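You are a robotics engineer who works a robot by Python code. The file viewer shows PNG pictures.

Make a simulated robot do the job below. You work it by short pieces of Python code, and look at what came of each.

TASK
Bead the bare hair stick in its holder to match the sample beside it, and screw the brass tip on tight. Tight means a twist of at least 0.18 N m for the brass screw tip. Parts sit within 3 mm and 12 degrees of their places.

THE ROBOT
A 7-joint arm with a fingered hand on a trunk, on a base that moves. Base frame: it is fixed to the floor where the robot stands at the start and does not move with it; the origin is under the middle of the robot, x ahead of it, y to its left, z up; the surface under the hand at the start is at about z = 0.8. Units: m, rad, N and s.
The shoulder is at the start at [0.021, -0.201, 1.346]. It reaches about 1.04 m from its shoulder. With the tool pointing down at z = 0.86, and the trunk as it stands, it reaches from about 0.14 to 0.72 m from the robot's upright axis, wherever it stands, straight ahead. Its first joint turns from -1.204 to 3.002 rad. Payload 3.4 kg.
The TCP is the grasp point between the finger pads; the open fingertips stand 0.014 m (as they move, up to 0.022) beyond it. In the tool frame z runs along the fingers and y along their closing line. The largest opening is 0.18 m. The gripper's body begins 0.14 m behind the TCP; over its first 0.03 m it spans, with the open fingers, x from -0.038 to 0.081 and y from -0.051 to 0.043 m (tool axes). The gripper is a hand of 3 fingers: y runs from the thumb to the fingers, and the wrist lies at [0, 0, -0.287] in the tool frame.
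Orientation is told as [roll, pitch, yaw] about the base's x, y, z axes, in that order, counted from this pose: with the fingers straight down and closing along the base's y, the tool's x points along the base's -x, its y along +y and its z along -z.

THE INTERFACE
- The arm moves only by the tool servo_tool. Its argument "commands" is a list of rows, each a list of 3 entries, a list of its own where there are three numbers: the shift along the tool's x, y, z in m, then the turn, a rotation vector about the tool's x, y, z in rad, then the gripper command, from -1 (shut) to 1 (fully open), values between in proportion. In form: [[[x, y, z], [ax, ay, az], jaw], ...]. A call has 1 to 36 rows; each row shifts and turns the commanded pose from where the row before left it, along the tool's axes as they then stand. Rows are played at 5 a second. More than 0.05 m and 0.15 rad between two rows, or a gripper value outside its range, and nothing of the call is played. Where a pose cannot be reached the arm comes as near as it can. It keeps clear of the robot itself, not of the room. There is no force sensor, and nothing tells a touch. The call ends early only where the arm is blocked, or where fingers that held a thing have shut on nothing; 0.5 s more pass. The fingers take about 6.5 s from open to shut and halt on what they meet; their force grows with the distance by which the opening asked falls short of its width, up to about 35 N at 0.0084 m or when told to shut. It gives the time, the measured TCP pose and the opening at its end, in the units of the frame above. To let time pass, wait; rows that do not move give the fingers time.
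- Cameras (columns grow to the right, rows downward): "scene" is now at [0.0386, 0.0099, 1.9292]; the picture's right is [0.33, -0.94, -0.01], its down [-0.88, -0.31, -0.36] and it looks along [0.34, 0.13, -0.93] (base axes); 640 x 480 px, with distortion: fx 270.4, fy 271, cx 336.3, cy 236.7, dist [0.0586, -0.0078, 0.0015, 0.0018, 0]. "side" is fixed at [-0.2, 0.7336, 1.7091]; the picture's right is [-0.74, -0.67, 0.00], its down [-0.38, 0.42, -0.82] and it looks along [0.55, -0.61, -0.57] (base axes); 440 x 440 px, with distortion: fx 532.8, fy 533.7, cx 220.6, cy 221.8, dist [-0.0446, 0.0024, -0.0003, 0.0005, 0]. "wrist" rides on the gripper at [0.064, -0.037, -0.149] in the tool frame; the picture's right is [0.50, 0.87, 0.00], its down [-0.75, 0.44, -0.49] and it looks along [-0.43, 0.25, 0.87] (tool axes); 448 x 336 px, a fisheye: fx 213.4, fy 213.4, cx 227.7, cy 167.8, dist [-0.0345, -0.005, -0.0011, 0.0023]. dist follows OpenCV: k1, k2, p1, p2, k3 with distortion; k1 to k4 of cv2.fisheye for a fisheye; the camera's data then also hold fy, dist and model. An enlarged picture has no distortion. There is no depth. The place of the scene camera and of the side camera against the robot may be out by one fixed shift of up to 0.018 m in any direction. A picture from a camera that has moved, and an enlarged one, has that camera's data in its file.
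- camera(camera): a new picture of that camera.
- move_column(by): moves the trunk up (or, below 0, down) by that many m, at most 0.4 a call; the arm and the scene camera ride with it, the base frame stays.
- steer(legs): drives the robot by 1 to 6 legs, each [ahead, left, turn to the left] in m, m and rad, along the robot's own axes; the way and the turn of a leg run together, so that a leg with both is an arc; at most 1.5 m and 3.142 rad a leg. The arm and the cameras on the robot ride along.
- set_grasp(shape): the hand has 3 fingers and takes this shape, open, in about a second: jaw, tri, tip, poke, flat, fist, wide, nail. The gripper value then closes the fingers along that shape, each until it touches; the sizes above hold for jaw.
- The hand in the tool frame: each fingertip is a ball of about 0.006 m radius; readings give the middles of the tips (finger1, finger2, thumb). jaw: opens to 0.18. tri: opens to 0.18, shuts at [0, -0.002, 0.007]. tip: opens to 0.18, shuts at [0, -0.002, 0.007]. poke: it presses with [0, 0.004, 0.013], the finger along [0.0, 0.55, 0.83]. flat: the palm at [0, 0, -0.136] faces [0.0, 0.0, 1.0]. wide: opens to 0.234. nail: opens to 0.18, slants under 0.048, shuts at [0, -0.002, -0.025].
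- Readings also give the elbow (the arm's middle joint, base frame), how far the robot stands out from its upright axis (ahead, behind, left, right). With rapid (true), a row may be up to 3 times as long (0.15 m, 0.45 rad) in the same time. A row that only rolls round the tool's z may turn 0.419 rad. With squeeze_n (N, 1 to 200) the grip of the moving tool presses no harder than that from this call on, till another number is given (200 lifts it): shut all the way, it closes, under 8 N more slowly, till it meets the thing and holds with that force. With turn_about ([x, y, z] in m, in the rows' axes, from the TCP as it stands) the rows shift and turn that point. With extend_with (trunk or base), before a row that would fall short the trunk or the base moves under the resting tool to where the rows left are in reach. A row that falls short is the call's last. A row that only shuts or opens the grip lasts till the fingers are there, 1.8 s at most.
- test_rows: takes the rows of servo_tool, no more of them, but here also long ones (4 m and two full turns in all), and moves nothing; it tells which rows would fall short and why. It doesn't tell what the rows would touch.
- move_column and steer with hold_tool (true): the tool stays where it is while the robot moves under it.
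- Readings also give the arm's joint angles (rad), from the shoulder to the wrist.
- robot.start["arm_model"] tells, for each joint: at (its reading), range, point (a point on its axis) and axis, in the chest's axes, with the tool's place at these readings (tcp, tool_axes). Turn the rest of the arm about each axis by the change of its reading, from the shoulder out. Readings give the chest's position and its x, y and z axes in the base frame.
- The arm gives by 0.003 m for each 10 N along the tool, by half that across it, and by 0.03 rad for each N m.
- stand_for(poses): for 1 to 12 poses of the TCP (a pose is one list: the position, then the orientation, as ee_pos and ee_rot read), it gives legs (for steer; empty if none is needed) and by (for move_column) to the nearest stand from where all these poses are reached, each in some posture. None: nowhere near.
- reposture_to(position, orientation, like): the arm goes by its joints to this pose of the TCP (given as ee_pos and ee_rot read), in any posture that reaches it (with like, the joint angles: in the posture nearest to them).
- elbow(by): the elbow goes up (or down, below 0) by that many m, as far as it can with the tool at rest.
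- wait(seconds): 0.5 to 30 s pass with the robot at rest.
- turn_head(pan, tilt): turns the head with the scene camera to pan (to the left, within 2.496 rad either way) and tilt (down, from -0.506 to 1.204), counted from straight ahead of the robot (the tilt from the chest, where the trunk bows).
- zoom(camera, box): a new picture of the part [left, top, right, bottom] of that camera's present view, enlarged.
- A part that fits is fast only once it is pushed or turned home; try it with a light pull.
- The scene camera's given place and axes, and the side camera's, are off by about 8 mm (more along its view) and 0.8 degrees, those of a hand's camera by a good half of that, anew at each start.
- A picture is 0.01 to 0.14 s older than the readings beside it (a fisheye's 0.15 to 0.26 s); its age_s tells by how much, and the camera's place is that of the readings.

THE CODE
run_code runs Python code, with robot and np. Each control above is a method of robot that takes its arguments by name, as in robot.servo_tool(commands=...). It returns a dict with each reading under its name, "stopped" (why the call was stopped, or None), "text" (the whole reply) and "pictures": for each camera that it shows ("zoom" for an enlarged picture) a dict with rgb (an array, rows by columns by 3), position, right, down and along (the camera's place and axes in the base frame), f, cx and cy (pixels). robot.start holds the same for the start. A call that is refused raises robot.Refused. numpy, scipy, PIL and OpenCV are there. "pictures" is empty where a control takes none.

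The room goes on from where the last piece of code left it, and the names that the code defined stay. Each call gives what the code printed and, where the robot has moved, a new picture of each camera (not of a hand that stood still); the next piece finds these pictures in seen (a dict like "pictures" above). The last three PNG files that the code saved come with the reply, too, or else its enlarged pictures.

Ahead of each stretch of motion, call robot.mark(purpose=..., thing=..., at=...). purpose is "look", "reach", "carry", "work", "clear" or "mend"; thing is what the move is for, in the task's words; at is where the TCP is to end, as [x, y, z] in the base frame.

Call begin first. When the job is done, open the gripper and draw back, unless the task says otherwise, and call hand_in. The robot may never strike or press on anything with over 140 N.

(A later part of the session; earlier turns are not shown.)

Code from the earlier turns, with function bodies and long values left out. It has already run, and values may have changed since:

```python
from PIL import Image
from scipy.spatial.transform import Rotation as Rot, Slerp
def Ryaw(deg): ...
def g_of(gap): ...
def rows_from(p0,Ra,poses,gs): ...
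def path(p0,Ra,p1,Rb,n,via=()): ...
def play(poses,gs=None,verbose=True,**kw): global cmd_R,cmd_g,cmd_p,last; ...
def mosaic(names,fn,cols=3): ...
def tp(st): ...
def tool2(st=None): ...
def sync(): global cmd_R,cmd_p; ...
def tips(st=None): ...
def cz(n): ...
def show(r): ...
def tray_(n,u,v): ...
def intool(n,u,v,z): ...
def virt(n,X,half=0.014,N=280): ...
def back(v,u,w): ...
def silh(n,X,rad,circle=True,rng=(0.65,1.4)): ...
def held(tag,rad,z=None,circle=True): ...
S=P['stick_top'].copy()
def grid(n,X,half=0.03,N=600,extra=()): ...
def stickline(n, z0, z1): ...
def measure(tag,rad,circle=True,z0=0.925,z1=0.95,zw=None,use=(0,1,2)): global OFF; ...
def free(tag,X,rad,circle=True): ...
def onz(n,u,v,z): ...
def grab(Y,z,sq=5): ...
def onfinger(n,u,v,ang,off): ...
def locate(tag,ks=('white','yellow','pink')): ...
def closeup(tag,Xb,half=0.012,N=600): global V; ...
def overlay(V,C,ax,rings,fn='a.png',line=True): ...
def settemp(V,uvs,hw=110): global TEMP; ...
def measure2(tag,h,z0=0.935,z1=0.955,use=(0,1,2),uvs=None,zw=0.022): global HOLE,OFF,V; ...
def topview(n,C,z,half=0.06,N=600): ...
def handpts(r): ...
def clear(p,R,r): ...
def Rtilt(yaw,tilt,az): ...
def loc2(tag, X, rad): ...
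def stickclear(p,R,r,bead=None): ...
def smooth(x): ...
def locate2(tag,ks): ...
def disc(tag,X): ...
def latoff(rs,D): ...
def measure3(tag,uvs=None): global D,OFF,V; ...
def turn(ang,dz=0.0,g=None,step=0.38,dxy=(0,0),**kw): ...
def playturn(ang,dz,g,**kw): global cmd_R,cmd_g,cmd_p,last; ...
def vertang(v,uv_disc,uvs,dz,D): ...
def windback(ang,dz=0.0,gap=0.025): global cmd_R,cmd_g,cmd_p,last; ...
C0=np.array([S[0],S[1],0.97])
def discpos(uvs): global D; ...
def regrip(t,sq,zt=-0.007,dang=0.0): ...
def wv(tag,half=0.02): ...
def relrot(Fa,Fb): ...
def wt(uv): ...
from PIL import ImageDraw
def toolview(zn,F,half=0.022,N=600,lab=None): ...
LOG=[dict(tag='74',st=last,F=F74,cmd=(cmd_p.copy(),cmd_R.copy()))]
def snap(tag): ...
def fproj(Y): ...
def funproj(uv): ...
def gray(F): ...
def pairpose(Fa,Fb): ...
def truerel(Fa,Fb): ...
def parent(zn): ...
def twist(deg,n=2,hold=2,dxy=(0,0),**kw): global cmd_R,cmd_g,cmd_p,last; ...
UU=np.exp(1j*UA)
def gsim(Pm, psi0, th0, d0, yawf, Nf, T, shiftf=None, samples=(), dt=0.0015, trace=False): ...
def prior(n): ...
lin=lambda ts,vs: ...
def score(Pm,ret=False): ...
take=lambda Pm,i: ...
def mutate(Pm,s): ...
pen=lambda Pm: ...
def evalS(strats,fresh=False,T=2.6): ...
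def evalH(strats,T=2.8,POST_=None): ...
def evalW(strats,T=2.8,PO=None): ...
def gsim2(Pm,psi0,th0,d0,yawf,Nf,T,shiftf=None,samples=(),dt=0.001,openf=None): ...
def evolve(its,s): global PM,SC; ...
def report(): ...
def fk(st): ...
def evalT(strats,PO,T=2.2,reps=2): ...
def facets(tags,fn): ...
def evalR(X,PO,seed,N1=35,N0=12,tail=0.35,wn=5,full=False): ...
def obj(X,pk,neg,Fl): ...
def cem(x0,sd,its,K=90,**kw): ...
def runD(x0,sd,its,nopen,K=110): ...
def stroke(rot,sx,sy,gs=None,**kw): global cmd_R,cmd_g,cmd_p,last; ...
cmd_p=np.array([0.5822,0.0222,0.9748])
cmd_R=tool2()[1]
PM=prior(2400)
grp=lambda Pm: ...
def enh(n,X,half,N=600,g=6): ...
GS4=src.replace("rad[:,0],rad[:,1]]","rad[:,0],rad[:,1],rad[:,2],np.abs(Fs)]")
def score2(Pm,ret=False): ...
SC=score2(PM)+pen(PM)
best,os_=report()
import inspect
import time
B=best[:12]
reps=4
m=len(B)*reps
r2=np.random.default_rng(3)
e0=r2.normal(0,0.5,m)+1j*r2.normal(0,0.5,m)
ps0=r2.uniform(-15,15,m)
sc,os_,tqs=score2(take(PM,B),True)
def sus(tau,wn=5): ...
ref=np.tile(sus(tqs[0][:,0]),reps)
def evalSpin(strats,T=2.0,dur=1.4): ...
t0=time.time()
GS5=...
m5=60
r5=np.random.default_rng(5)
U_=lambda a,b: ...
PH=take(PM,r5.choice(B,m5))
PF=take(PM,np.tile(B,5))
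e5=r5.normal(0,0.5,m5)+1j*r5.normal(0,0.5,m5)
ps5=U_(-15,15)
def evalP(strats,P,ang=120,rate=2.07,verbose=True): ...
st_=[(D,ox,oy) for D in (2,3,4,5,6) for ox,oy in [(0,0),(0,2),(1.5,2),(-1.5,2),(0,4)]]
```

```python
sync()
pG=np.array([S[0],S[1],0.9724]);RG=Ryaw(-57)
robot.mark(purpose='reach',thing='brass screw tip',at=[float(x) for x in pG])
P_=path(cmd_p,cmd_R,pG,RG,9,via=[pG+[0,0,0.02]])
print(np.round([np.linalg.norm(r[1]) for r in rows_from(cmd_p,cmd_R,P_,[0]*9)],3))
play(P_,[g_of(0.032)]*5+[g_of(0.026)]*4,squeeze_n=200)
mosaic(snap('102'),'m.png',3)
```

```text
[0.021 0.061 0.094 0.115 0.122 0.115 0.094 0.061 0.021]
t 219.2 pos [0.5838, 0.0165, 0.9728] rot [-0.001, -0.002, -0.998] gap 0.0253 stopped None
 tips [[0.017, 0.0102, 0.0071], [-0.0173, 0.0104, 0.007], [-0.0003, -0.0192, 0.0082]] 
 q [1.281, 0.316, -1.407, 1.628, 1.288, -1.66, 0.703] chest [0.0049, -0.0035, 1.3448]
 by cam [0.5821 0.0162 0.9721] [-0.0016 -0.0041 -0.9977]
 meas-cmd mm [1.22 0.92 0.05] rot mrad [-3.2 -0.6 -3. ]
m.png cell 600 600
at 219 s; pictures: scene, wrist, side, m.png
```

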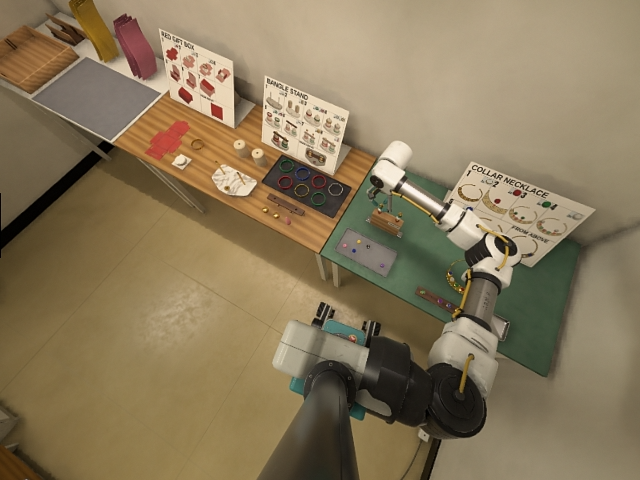

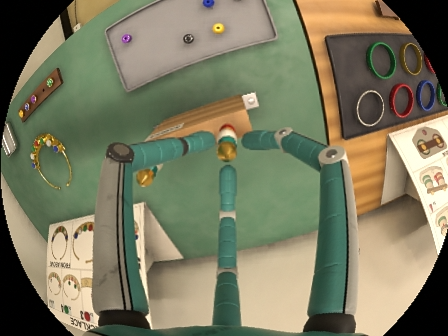

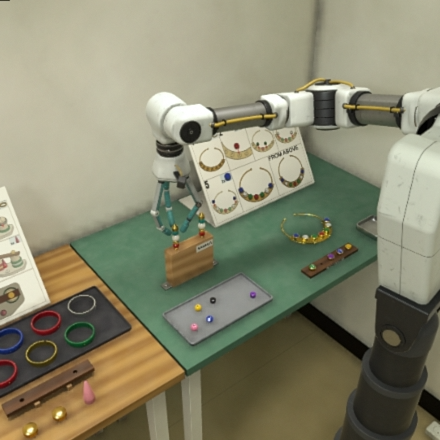

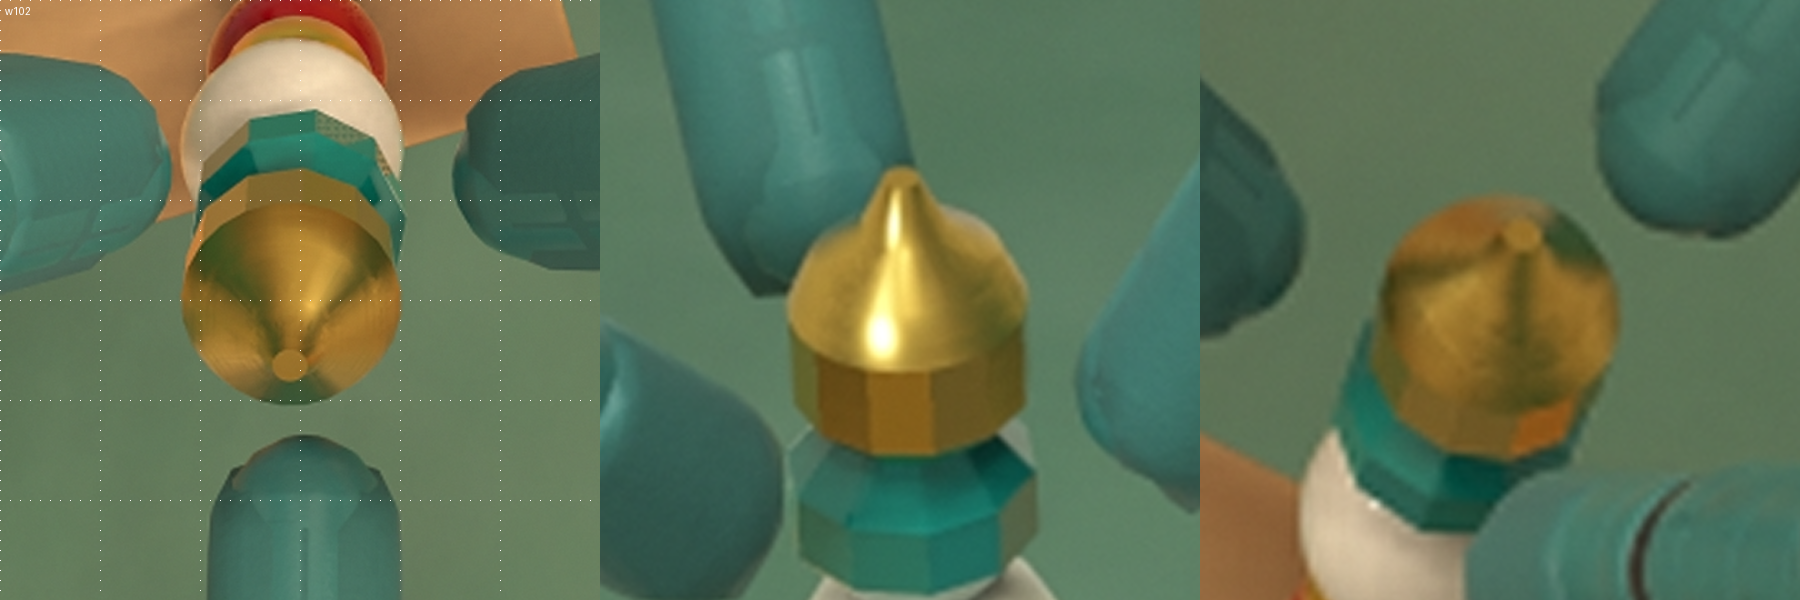

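```python
rot=[0,20,23,23,20];aa=np.radians(np.cumsum(rot))
sh=(-0.3-1.4j)+np.exp(1j*aa)*(0.3+1.4j)
print(np.round(sh,2))
sh[0]=0
stroke(rot,list(sh.real),list(sh.imag),gs=[g_of(0.007)]*5,squeeze_n=200)
mosaic(snap('103'),'m.png',3)
facets(['101c','102c','103c'],'f.png')
```

```text
[ 0.  +0.j   -0.5 +0.02j -1.04-0.17j -1.46-0.56j -1.68-1.j  ]
t 221.4 pos [0.5767, 0.0138, 0.971] rot [-0.003, -0.009, -2.499] gap 0.0086 stopped None
 tips [[0.0064, -0.0119, 0.0019], [0.004, 0.0114, 0.0031], [-0.0004, -0.0089, 0.0054]] 
 q [1.166, 0.288, -1.26, 1.625, 1.187, -1.773, 2.168] chest [0.0043, -0.0051, 1.3443]
 by cam [0.5748 0.013  0.9711] [-0.0045 -0.0078 -2.5012]
 meas-cmd mm [-6.08 -0.08 -1.33] rot mrad [-2.   9.  -4.3]
m.png cell 600 600
f.png cell 450 450
at 221 s; pictures: scene, wrist, side, m.png, f.png
```

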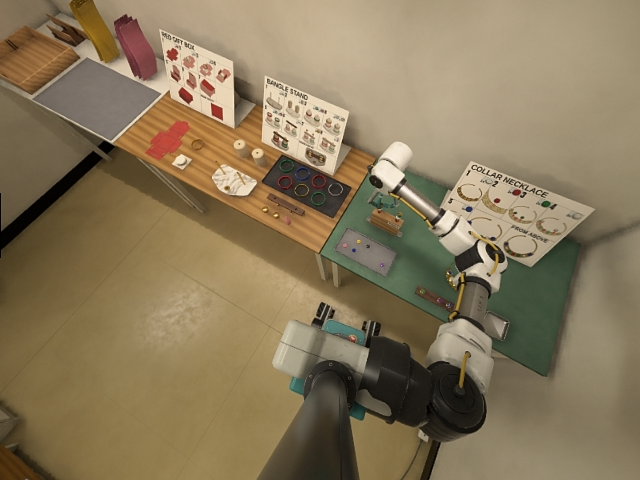

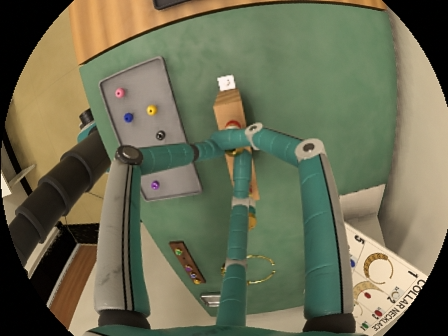

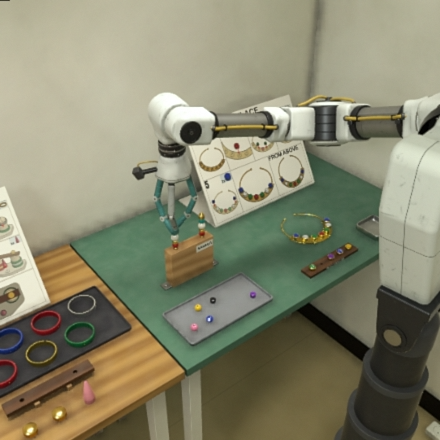

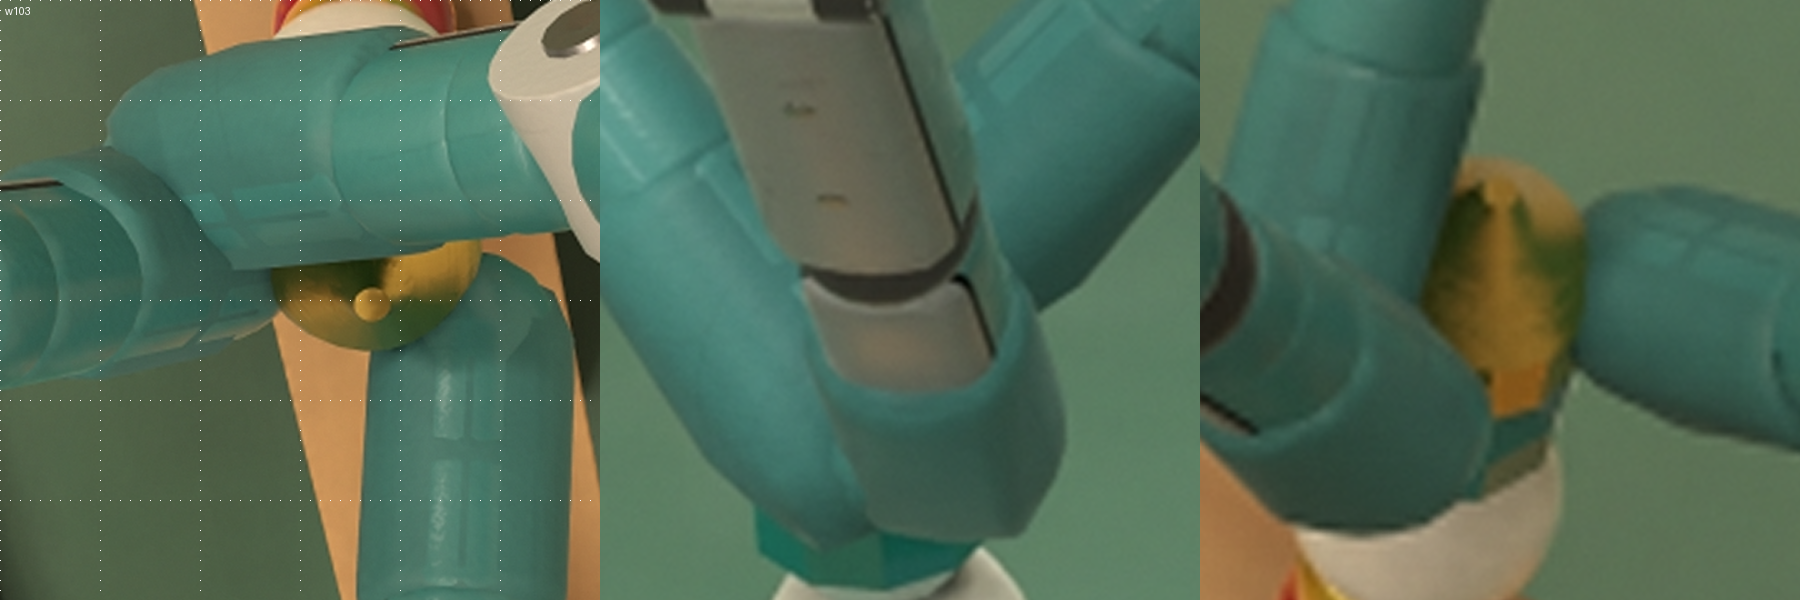

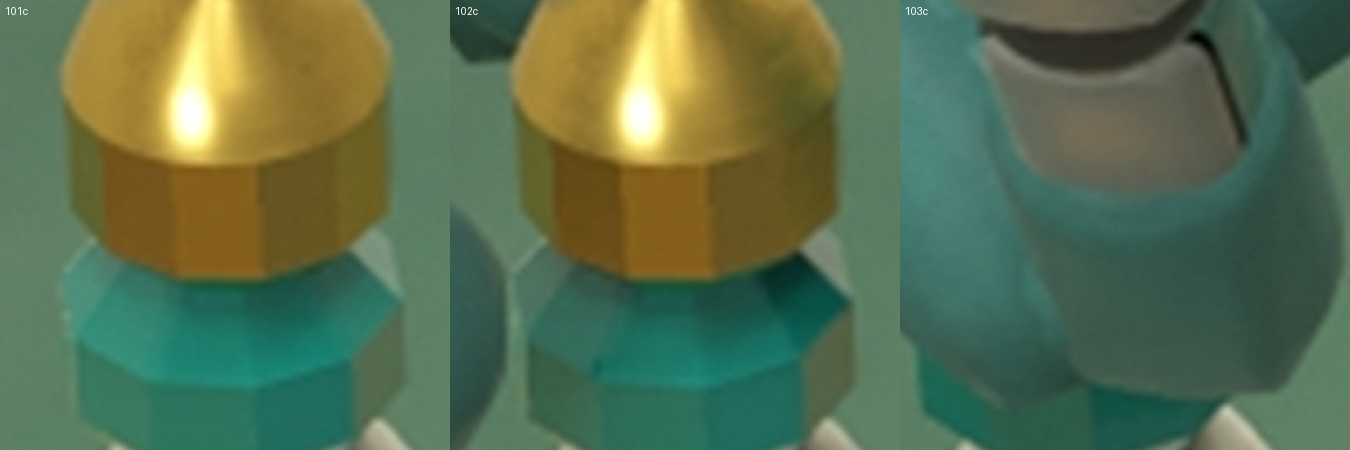

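```python
a_=np.radians(0)
stroke([23,18,7],[-0.1,-0.2,-0.3],[-0.5,-1.0,-1.4],gs=[g_of(0.007),g_of(0.028),g_of(0.028)])
mosaic(snap('104'),'m.png',3)
facets(['101c','102c','104c'],'f.png')
```

```text
t 223.4 pos [0.5798, 0.0156, 0.9728] rot [0.001, 0.001, 2.943] gap 0.0278 stopped None
 tips [[0.017, 0.011, 0.0059], [-0.0171, 0.0102, 0.0076], [0.0004, -0.0198, 0.0068]] 
 q [1.098, 0.257, -1.164, 1.623, 1.103, -1.843, 2.972] chest [0.006, -0.0039, 1.3448]
 by cam [0.5788 0.0148 0.9724] [ 0.0009 -0.0001  2.9446]
 meas-cmd mm [-1.4   0.75  0.22] rot mrad [-1.  -0.3 -5.8]
m.png cell 600 600
f.png cell 450 450
at 223 s; pictures: scene, wrist, side, m.png, f.png
```

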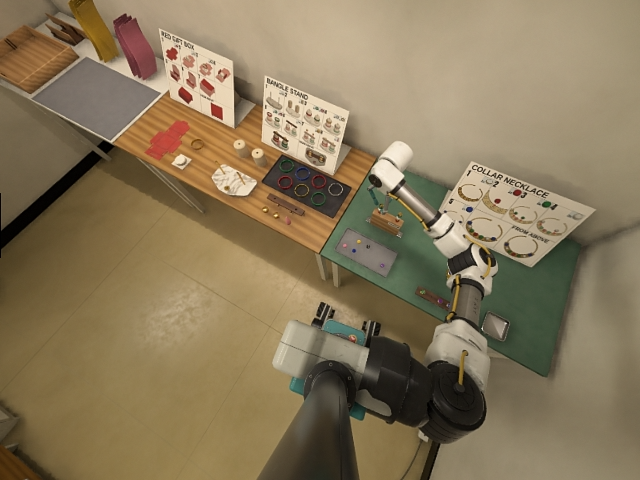

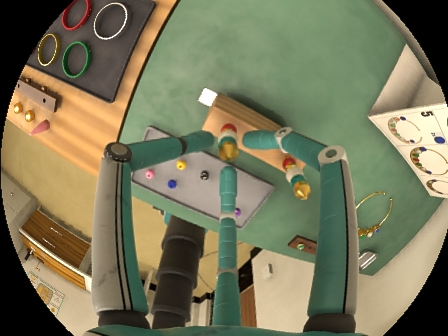

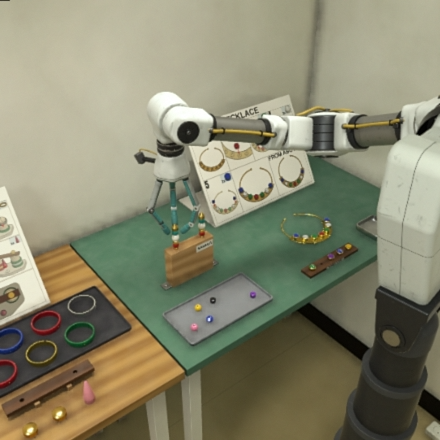

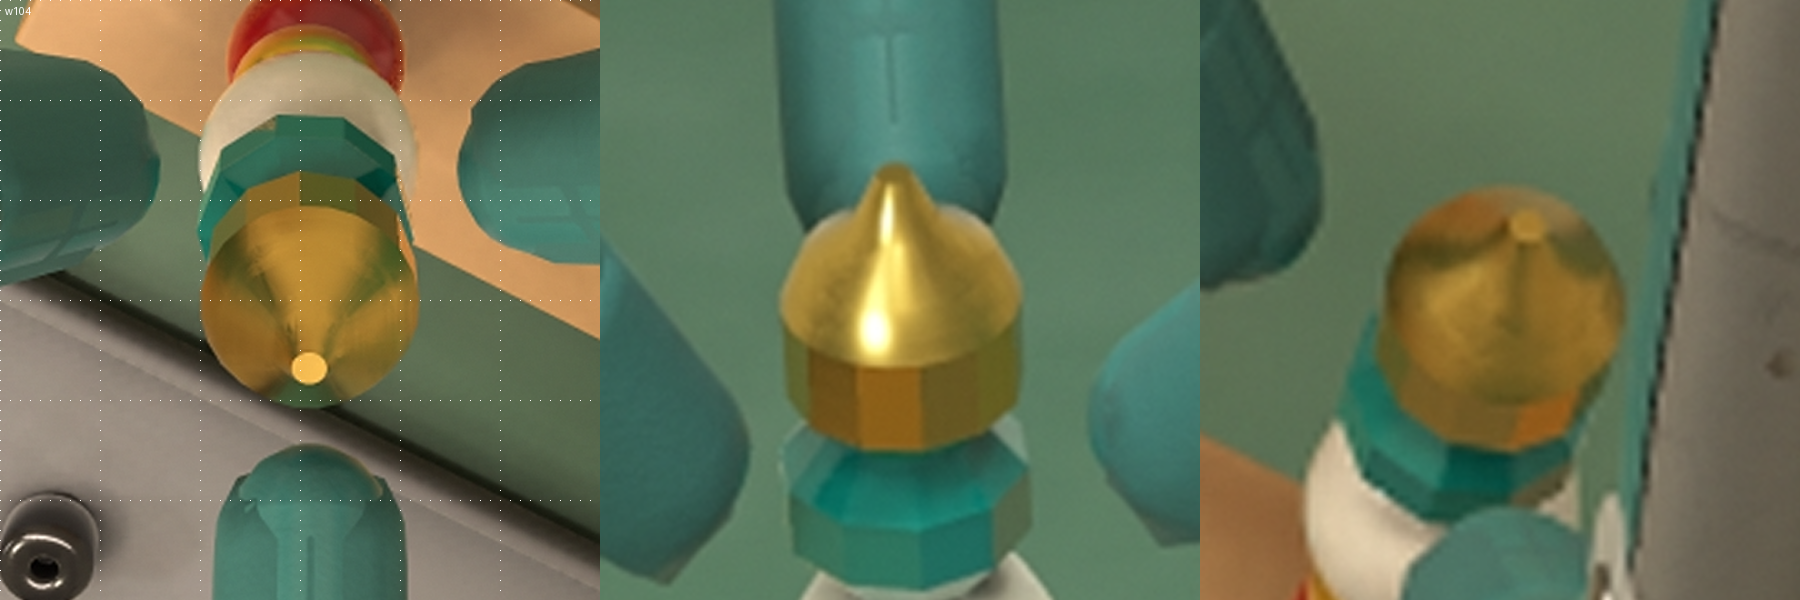

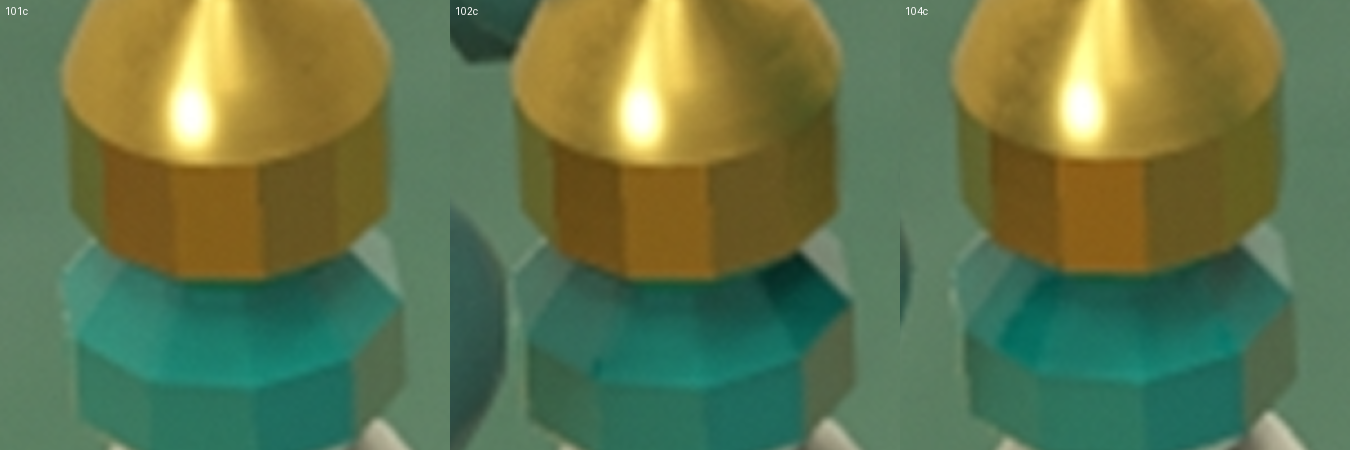

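```python
GS6=GS5.replace('def gsim5','def gsim6').replace("tg=tg+np.clip(ap+0.1+rb-Nc-tg,-14*dt,14*dt)","tg=tg+np.clip(ap+0.1+rb-Nc*(1/kr+1/15)-tg,-50*dt/kr,50*dt/kr)")
exec(GS6)
import itertools
def table(sim,kr,ang=115,Ns=(8,10,12,14,17,22,30),offs=((0,0),(0,1.5),(1.5,1.5))):
    cases=list(itertools.product((0.45,0.7,1.0),(1.5,4.),Ns,offs,range(5)))
    n=len(cases);Pm=take(PH,np.zeros(n,int));o1=np.ones(n)
    Pm.update(kl=2.3*o1,kr=kr*o1,mu=np.array([c[0] for c in cases]),cf=np.array([c[1] for c in cases]),ts=o1,ns=o1,rb=4.8*o1,l0=0.7*o1,t0=5*o1,ks=30*o1,tilt=0.01*o1,cj=0.08*o1,shape=np.array([c[4] for c in cases]),gI=3*o1,rel=20*o1,ramp=40*o1,mix=0.67*o1,cen=0.5*o1)
    N=np.array([c[2] for c in cases],float);of=np.array([c[3][0]+1j*c[3][1] for c in cases]);dur=np.radians(ang)/2.07
    yawf=lambda t:2.07*np.clip(t-0.6,0,dur)
    o,tq=sim(Pm,3,0,0*of,yawf,lambda t:N,dur+1.5,shiftf=lambda t:of*np.exp(1j*yawf(t))*np.clip((t-0.6)/0.4,0,1))
    pk=np.median(sus(tq[:,0]).reshape(6,len(Ns),len(offs),5),3)
    for i,(mu,cf) in enumerate(itertools.product((0.45,0.7,1.0),(1.5,4.))): print(' mu',mu,'cf',cf,' | '.join('N%d '%N_+' '.join('%3d'%x for x in pk[i,j]) for j,N_ in enumerate(Ns)))
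for nm,sim,kr in [('anchor kr2.5',gsim6,2.5),('anchor kr1.5',gsim6,1.5),('const force',gsim6,0.3),('closed loop',gsim4,3.)]:
    print(nm);table(sim,kr)
```

```text
anchor kr2.5
 mu 0.45 cf 1.5 N8 110 106 111 | N10 152 139 119 | N12 173 155 149 | N14 172 175 168 | N17 173 174 151 | N22 154 167 146 | N30 153 160 153
 mu 0.45 cf 4.0 N8 112 105 119 | N10 154 140 129 | N12 179 167 146 | N14 186 201 157 | N17 192 179 152 | N22 159 168 152 | N30 133 157 138
 mu 0.7 cf 1.5 N8 180 167 143 | N10 207 201 177 | N12 210 222 204 | N14 210 230 202 | N17 206 222 201 | N22 192 209 199 | N30 107 169 175
 mu 0.7 cf 4.0 N8 182 167 148 | N10 212 216 183 | N12 220 229 209 | N14 236 239 207 | N17 222 242 225 | N22 222 234 207 | N30 149 202 215
 mu 1.0 cf 1.5 N8 234 241 196 | N10 247 269 229 | N12 253 276 236 | N14 260 278 243 | N17 256 275 241 | N22 223 231 234 | N30 158 169 175
 mu 1.0 cf 4.0 N8 242 250 209 | N10 262 273 245 | N12 261 280 265 | N14 261 285 272 | N17 266 288 270 | N22 277 284 276 | N30 202 242 244
anchor kr1.5
 mu 0.45 cf 1.5 N8 120 119 104 | N10 159 138 132 | N12 168 164 152 | N14 158 170 138 | N17 155 151 139 | N22 152 153 142 | N30  88 147 130
 mu 0.45 cf 4.0 N8 121 119 108 | N10 165 139 130 | N12 169 184 145 | N14 175 172 148 | N17 158 165 147 | N22 153 160 135 | N30 132 146 135
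 mu 0.7 cf 1.5 N8 192 169 151 | N10 202 204 191 | N12 200 211 186 | N14 196 207 186 | N17 196 209 180 | N22 184 185 194 | N30  99 161 111
 mu 0.7 cf 4.0 N8 196 175 156 | N10 207 213 185 | N12 213 210 194 | N14 203 214 198 | N17 204 219 194 | N22 215 222 198 | N30 144 218 205
 mu 1.0 cf 1.5 N8 228 236 207 | N10 234 248 215 | N12 246 260 216 | N14 254 266 227 | N17 246 258 224 | N22 202 212 214 | N30  99 165 163
 mu 1.0 cf 4.0 N8 236 245 216 | N10 243 257 238 | N12 242 257 239 | N14 249 267 235 | N17 268 277 256 | N22 250 257 254 | N30 168 231 246
const force
 mu 0.45 cf 1.5 N8 140 119 125 | N10 156 135 126 | N12 153 143 127 | N14 140 139 125 | N17 141 140 132 | N22 152 143 130 | N30  86 142 113
 mu 0.45 cf 4.0 N8 150 122 122 | N10 161 146 132 | N12 154 156 133 | N14 156 152 132 | N17 151 154 129 | N22 155 156 133 | N30 132 142 142
 mu 0.7 cf 1.5 N8 182 173 156 | N10 183 179 152 | N12 179 181 155 | N14 174 176 161 | N17 174 176 173 | N22 178 177 186 | N30  91 152 149
 mu 0.7 cf 4.0 N8 187 184 157 | N10 183 186 163 | N12 192 194 164 | N14 191 193 164 | N17 199 200 172 | N22 210 211 186 | N30 140 191 181
 mu 1.0 cf 1.5 N8 213 208 179 | N10 224 218 182 | N12 235 229 191 | N14 234 236 205 | N17 225 229 215 | N22 184 182 209 | N30  91 152 149
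 mu 1.0 cf 4.0 N8 210 212 185 | N10 223 224 194 | N12 233 236 209 | N14 247 248 223 | N17 244 248 238 | N22 233 234 247 | N30 140 198 172
closed loop
 mu 0.45 cf 1.5 N8 102 107 113 | N10 139 132 118 | N12 169 152 154 | N14 180 178 175 | N17 172 179 164 | N22 169 174 152 | N30  90 164 153
 mu 0.45 cf 4.0 N8 104 107 121 | N10 141 132 125 | N12 171 154 155 | N14 184 198 165 | N17 198 195 158 | N22 166 185 154 | N30 151 162 141
 mu 0.7 cf 1.5 N8 161 149 148 | N10 203 194 176 | N12 216 226 208 | N14 217 235 208 | N17 210 231 212 | N22 197 212 204 | N30 150 172 175
 mu 0.7 cf 4.0 N8 164 149 150 | N10 203 197 192 | N12 218 231 219 | N14 236 236 221 | N17 238 250 244 | N22 228 242 209 | N30 175 206 220
 mu 1.0 cf 1.5 N8 221 219 191 | N10 248 268 228 | N12 253 281 243 | N14 262 285 253 | N17 263 285 247 | N22 226 247 241 | N30 119 172 170
 mu 1.0 cf 4.0 N8 231 225 209 | N10 250 279 249 | N12 277 284 257 | N14 274 293 283 | N17 271 291 286 | N22 279 295 290 | N30 235 246 246
at 223 s; pictures: none, as the robot has not moved
```

```python
robot.mark(purpose='reach',thing='brass screw tip',at=[float(x) for x in cmd_p])
angs=[-12,-22,-23.5,-23.5,-23.5,-23.5,-20,-10,0]
gs=[g_of(0.028)]*8+[-1]
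rows=[[[0,0,0],[0,0,float(np.radians(a))],g] for a,g in zip(angs,gs)]
last=robot.servo_tool(commands=rows,squeeze_n=14)
cmd_R=cmd_R@Rot.from_rotvec([0,0,np.radians(sum(angs))]).as_matrix();cmd_g=-1;show(last)
mosaic(snap('105'),'m.png',3)
```

```text
t 227.6 pos [0.5814, 0.0186, 0.9713] rot [-0.002, 0.002, -0.583] gap 0.0113 stopped None
 tips [[0.0082, 0.0057, 0.0069], [-0.0111, 0.0065, 0.0076], [-0.0008, -0.0123, 0.0072]] 
 q [1.297, 0.321, -1.431, 1.632, 1.307, -1.637, 0.298] chest [0.0062, -0.0049, 1.3456]
 by cam [0.5805 0.0171 0.9709] [-0.0007  0.0029 -0.5857]
 meas-cmd mm [ 0.22  3.41 -1.31] rot mrad [ 0.2  2.8 -8.4]
m.png cell 600 600
at 228 s; pictures: scene, wrist, side, m.png
```

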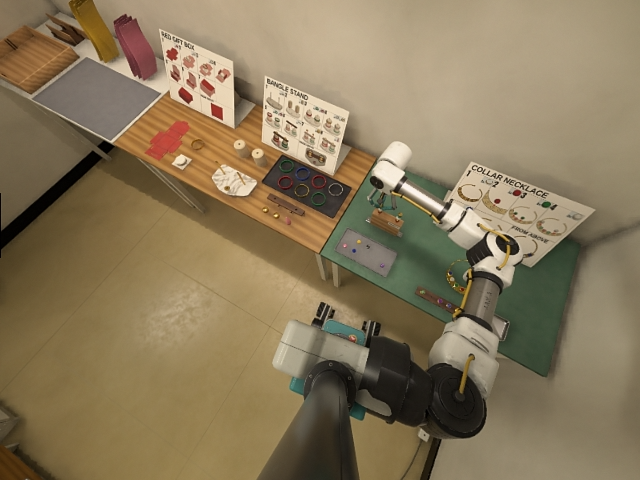

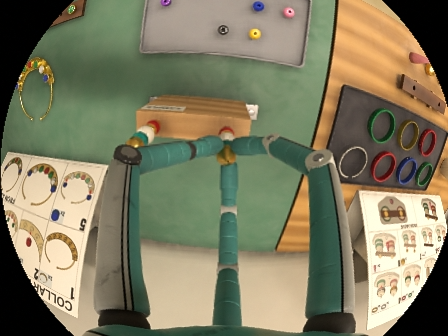

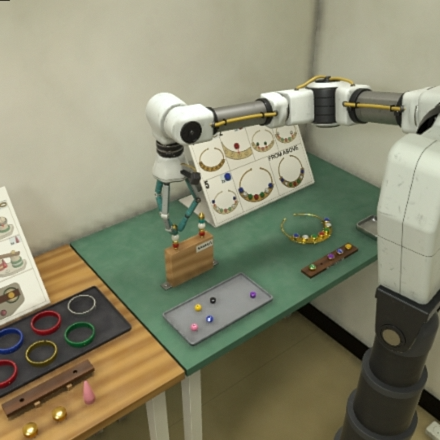

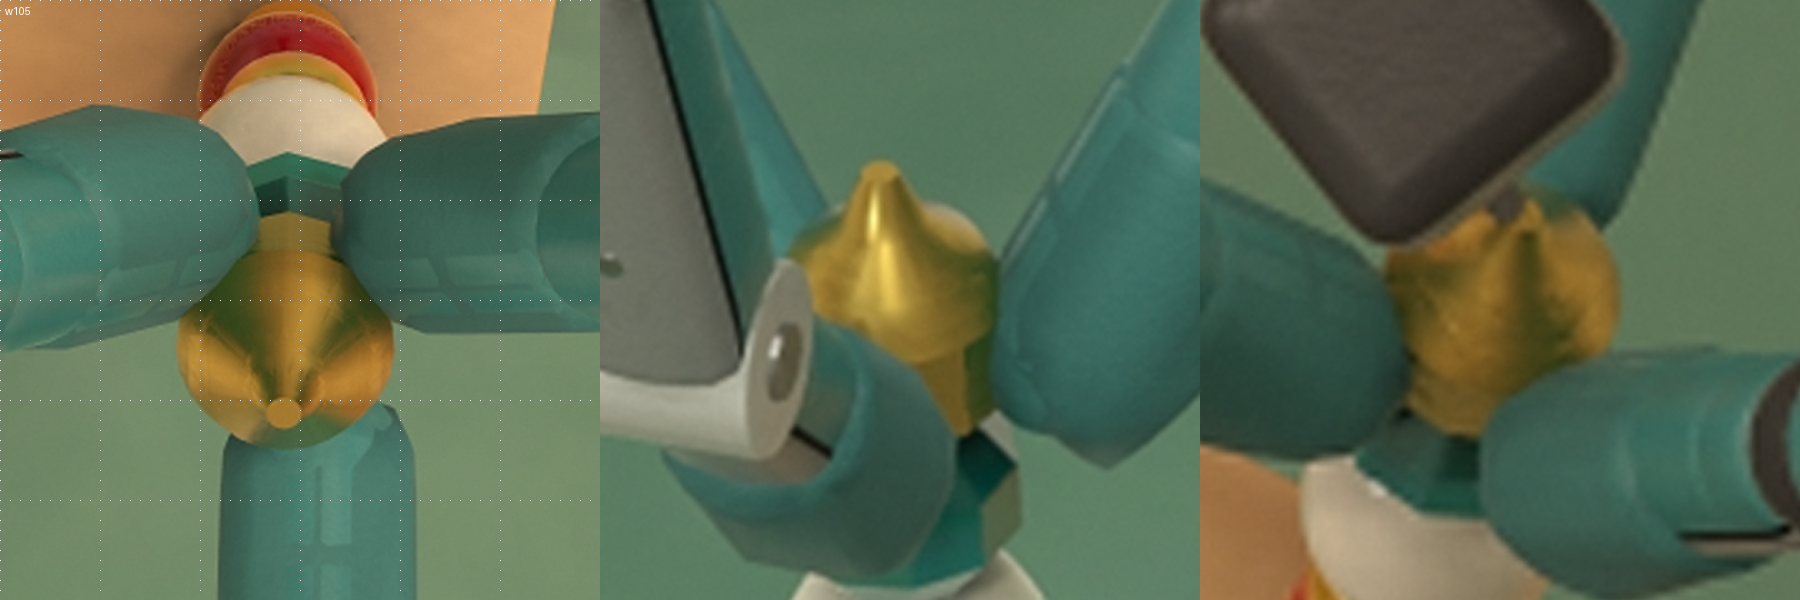

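```python
ims=[]
for t in ['89','90','98','102','104','105']:
    v=virt('side'+t+'c',C0-[0,0,0.005],0.02,600);im=Image.fromarray(v['rgb']);dr=ImageDraw.Draw(im);dr.text((5,5),t,fill=(255,255,255))
    for k in range(0,600,100):
        for j in range(0,600,10): dr.point([(k,j),(j,k)],fill=(255,255,255))
    ims.append(im)
    L=[l for l in LOG if l['tag']==t][0];p,R=tool2(L['st']);print(t,p.round(4),'fingers right/down px rel. to hand centre',[(np.array([v['right'],v['down']])@R@(np.array(x)-[0,0,0.007])*15000).round().tolist() for x in L['st']['fingertips']])
print(C0,v['down'])
mosaic(ims,'m.png',3)
```

```text
89 [0.5813 0.0144 0.972 ] fingers right/down px rel. to hand centre [[-119.0, 87.0], [-54.0, -105.0], [149.0, -4.0]]
90 [0.5806 0.0146 0.9725] fingers right/down px rel. to hand centre [[-158.0, 41.0], [-10.0, -90.0], [126.0, 29.0]]
98 [0.5805 0.0142 0.9711] fingers right/down px rel. to hand centre [[-198.0, 12.0], [95.0, -96.0], [70.0, 62.0]]
102 [0.583  0.0164 0.9725] fingers right/down px rel. to hand centre [[-207.0, 134.0], [-93.0, -165.0], [282.0, 40.0]]
104 [0.5793 0.0152 0.9726] fingers right/down px rel. to hand centre [[0.0, -191.0], [267.0, 75.0], [-253.0, 98.0]]
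105 [0.5809 0.0178 0.9711] fingers right/down px rel. to hand centre [[-62.0, 81.0], [-126.0, -73.0], [179.0, -31.0]]
[0.5817 0.0154 0.97  ] [-0.3944  0.4313 -0.8114]
m.png cell 600 600
at 228 s; pictures: m.png
```

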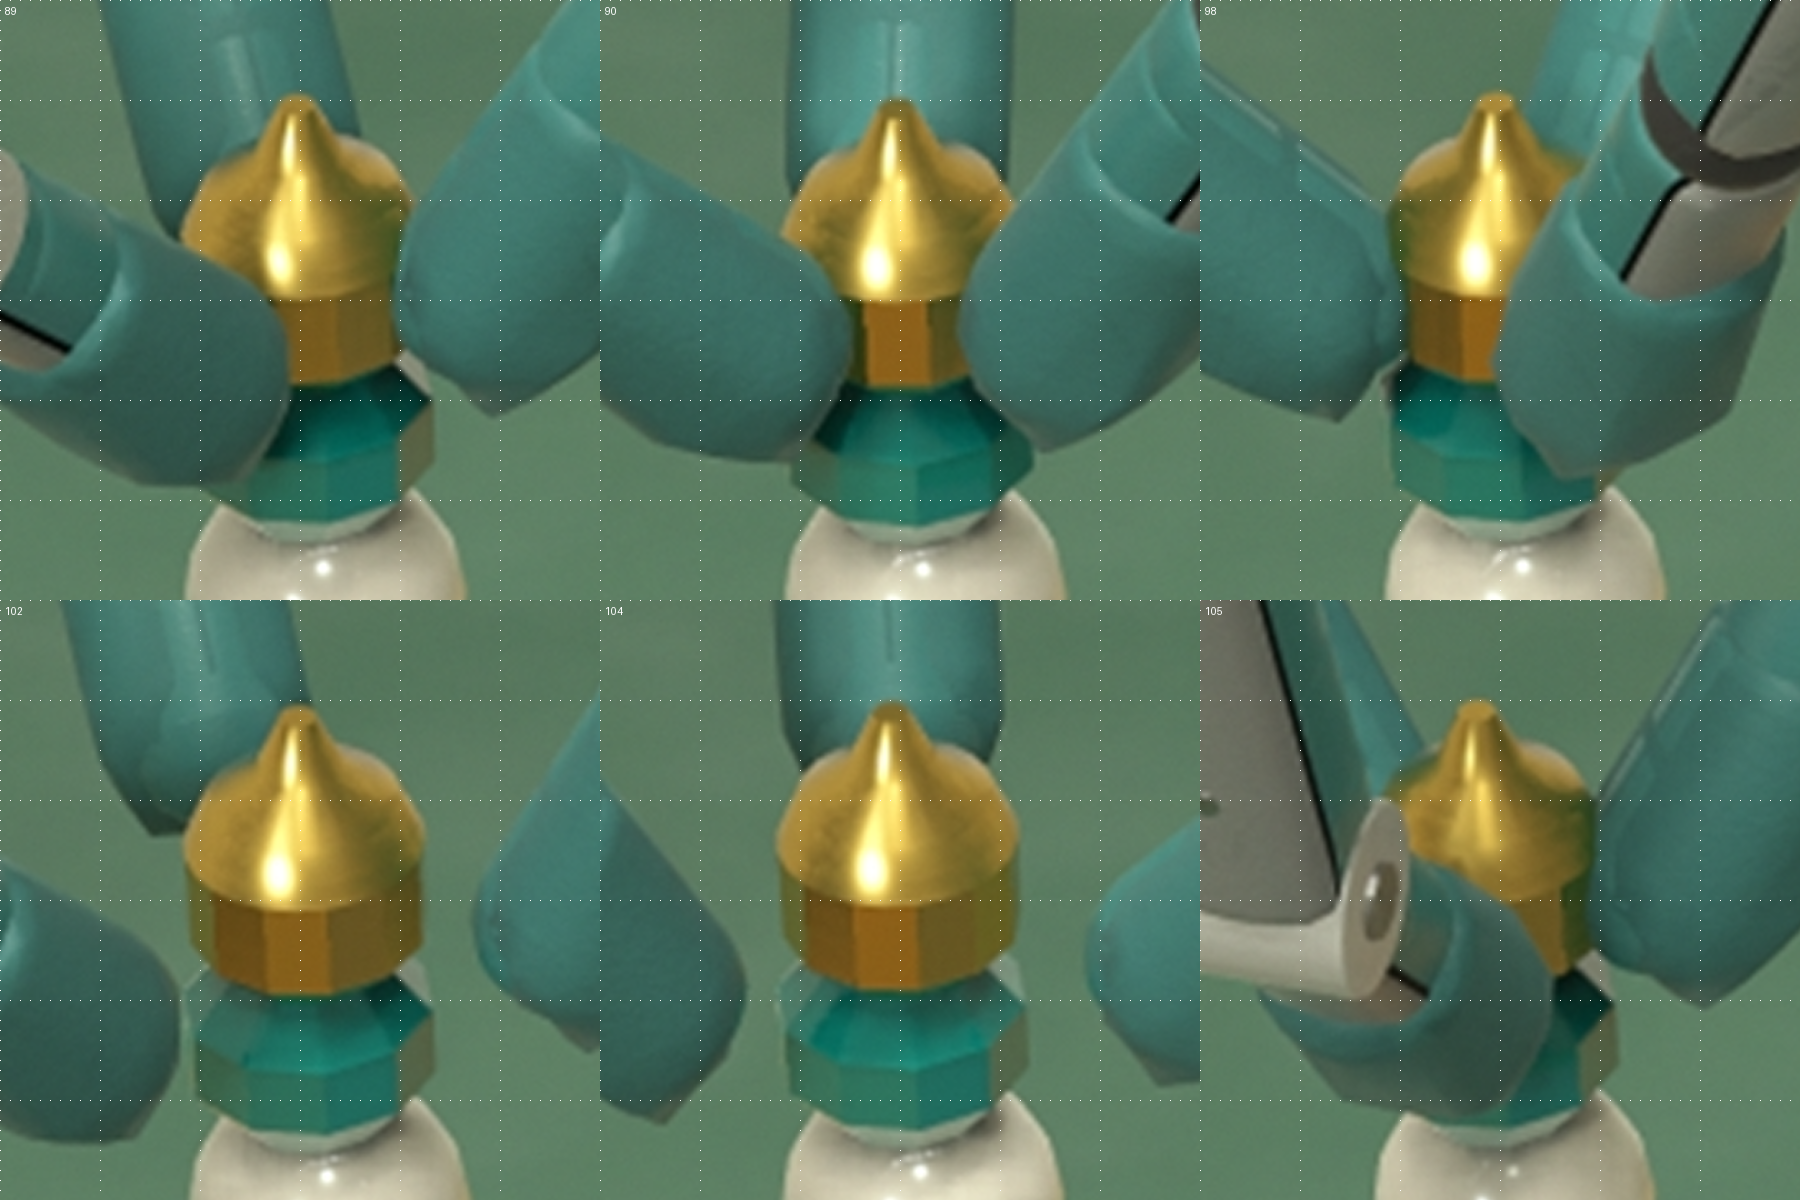

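```python
d_=np.array([-0.0018,0.0002,-0.0027])
robot.mark(purpose='mend',thing='brass screw tip',at=[float(x) for x in tool2()[0]+cmd_R@d_])
rows=[[[0,0,0],[0,0,0],g_of(0.021)],[[float(x) for x in d_],[0,0,0],g_of(0.021)],[[0,0,0],[0,0,0],-1]]
last=robot.servo_tool(commands=rows,squeeze_n=14)
cmd_p=cmd_p+cmd_R@d_;show(last)
ims=snap('106')
v=virt('side106c',C0-[0,0,0.005],0.02,600);im=Image.fromarray(v['rgb']);dr=ImageDraw.Draw(im)
for k in range(0,600,100):
    for j in range(0,600,10): dr.point([(k,j),(j,k)],fill=(255,255,255))
mosaic([ims[0],im,ims[2]],'m.png',3)
```

```text
t 230.0 pos [0.582, 0.0157, 0.9755] rot [-0.002, 0.001, -0.585] gap 0.0114 stopped None
 tips [[0.0094, 0.0059, 0.0075], [-0.0104, 0.0049, 0.0073], [0.0007, -0.0114, 0.0063]] 
 q [1.3, 0.325, -1.428, 1.634, 1.311, -1.641, 0.295] chest [0.0063, -0.0051, 1.3456]
 by cam [0.5823 0.0147 0.9736] [-0.0011  0.0007 -0.5847]
 meas-cmd mm [-0.18  1.59 -0.54] rot mrad [-0.8  1.6 -8.9]
m.png cell 600 600
at 230 s; pictures: scene, wrist, side, m.png
```

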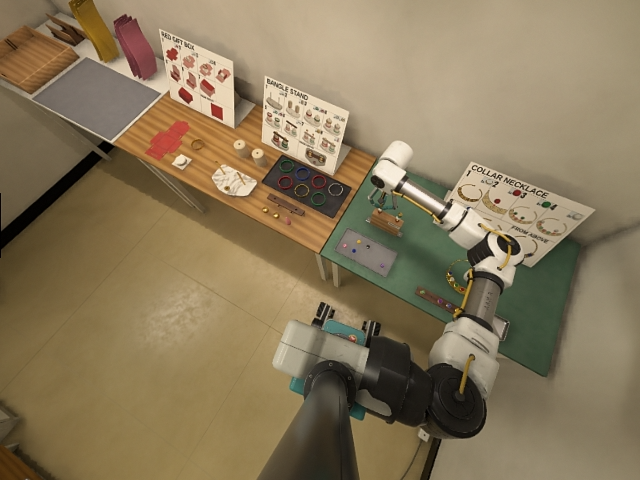

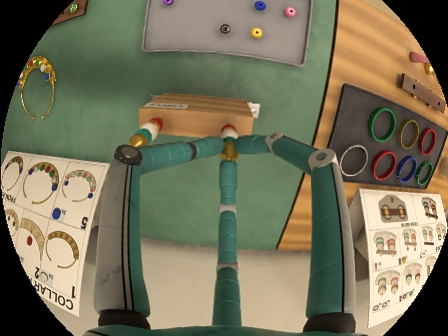

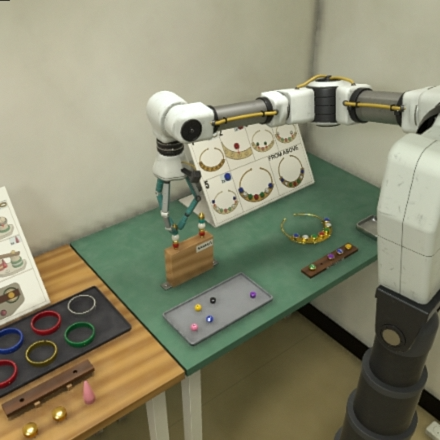

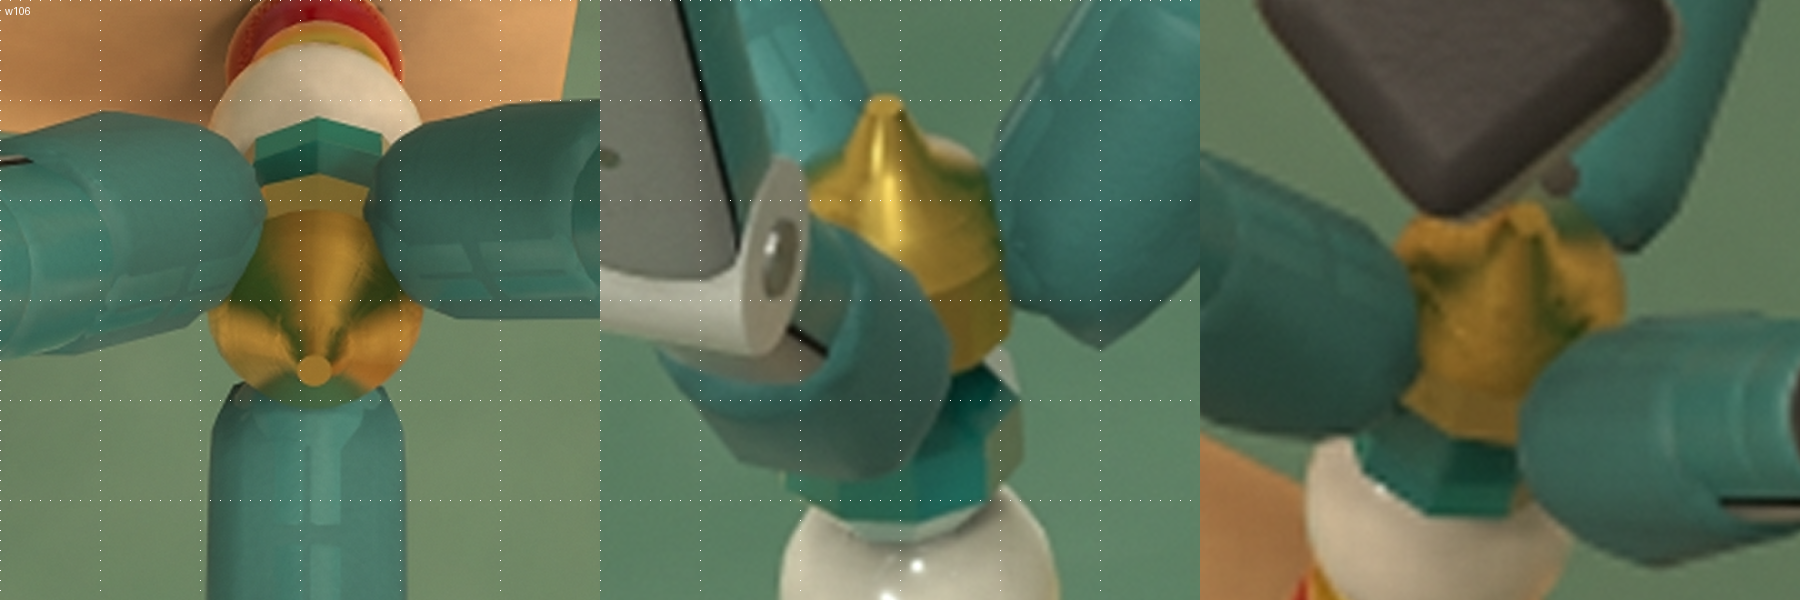

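```python
rot=[23.5]*4;aa=np.radians(np.cumsum(rot))
sh=(0.6+0.6j)+np.exp(1j*aa)*(-0.4+0j)
stroke(rot,list(sh.real),list(sh.imag),squeeze_n=14)
mosaic(snap('107'),'m.png',3)
facets(['104c','106c','107c'],'f.png')
```

```text
t 231.4 pos [0.5845, 0.0194, 0.9753] rot [-0.001, 0.003, -2.224] gap 0.0071 stopped None
 tips [[0.0031, -0.0035, 0.0042], [0.0064, 0.0062, 0.0029], [0.0002, -0.0085, 0.0063]] 
 q [1.196, 0.297, -1.286, 1.628, 1.208, -1.742, 1.901] chest [0.0073, -0.0004, 1.3438]
 by cam [0.5832 0.02   0.9739] [ 0.0006  0.0061 -2.2246]
 meas-cmd mm [ 1.93  5.59 -0.48] rot mrad [ 3.7 -2.6 -7.7]
m.png cell 600 600
f.png cell 450 450
at 231 s; pictures: scene, wrist, side, m.png, f.png
```

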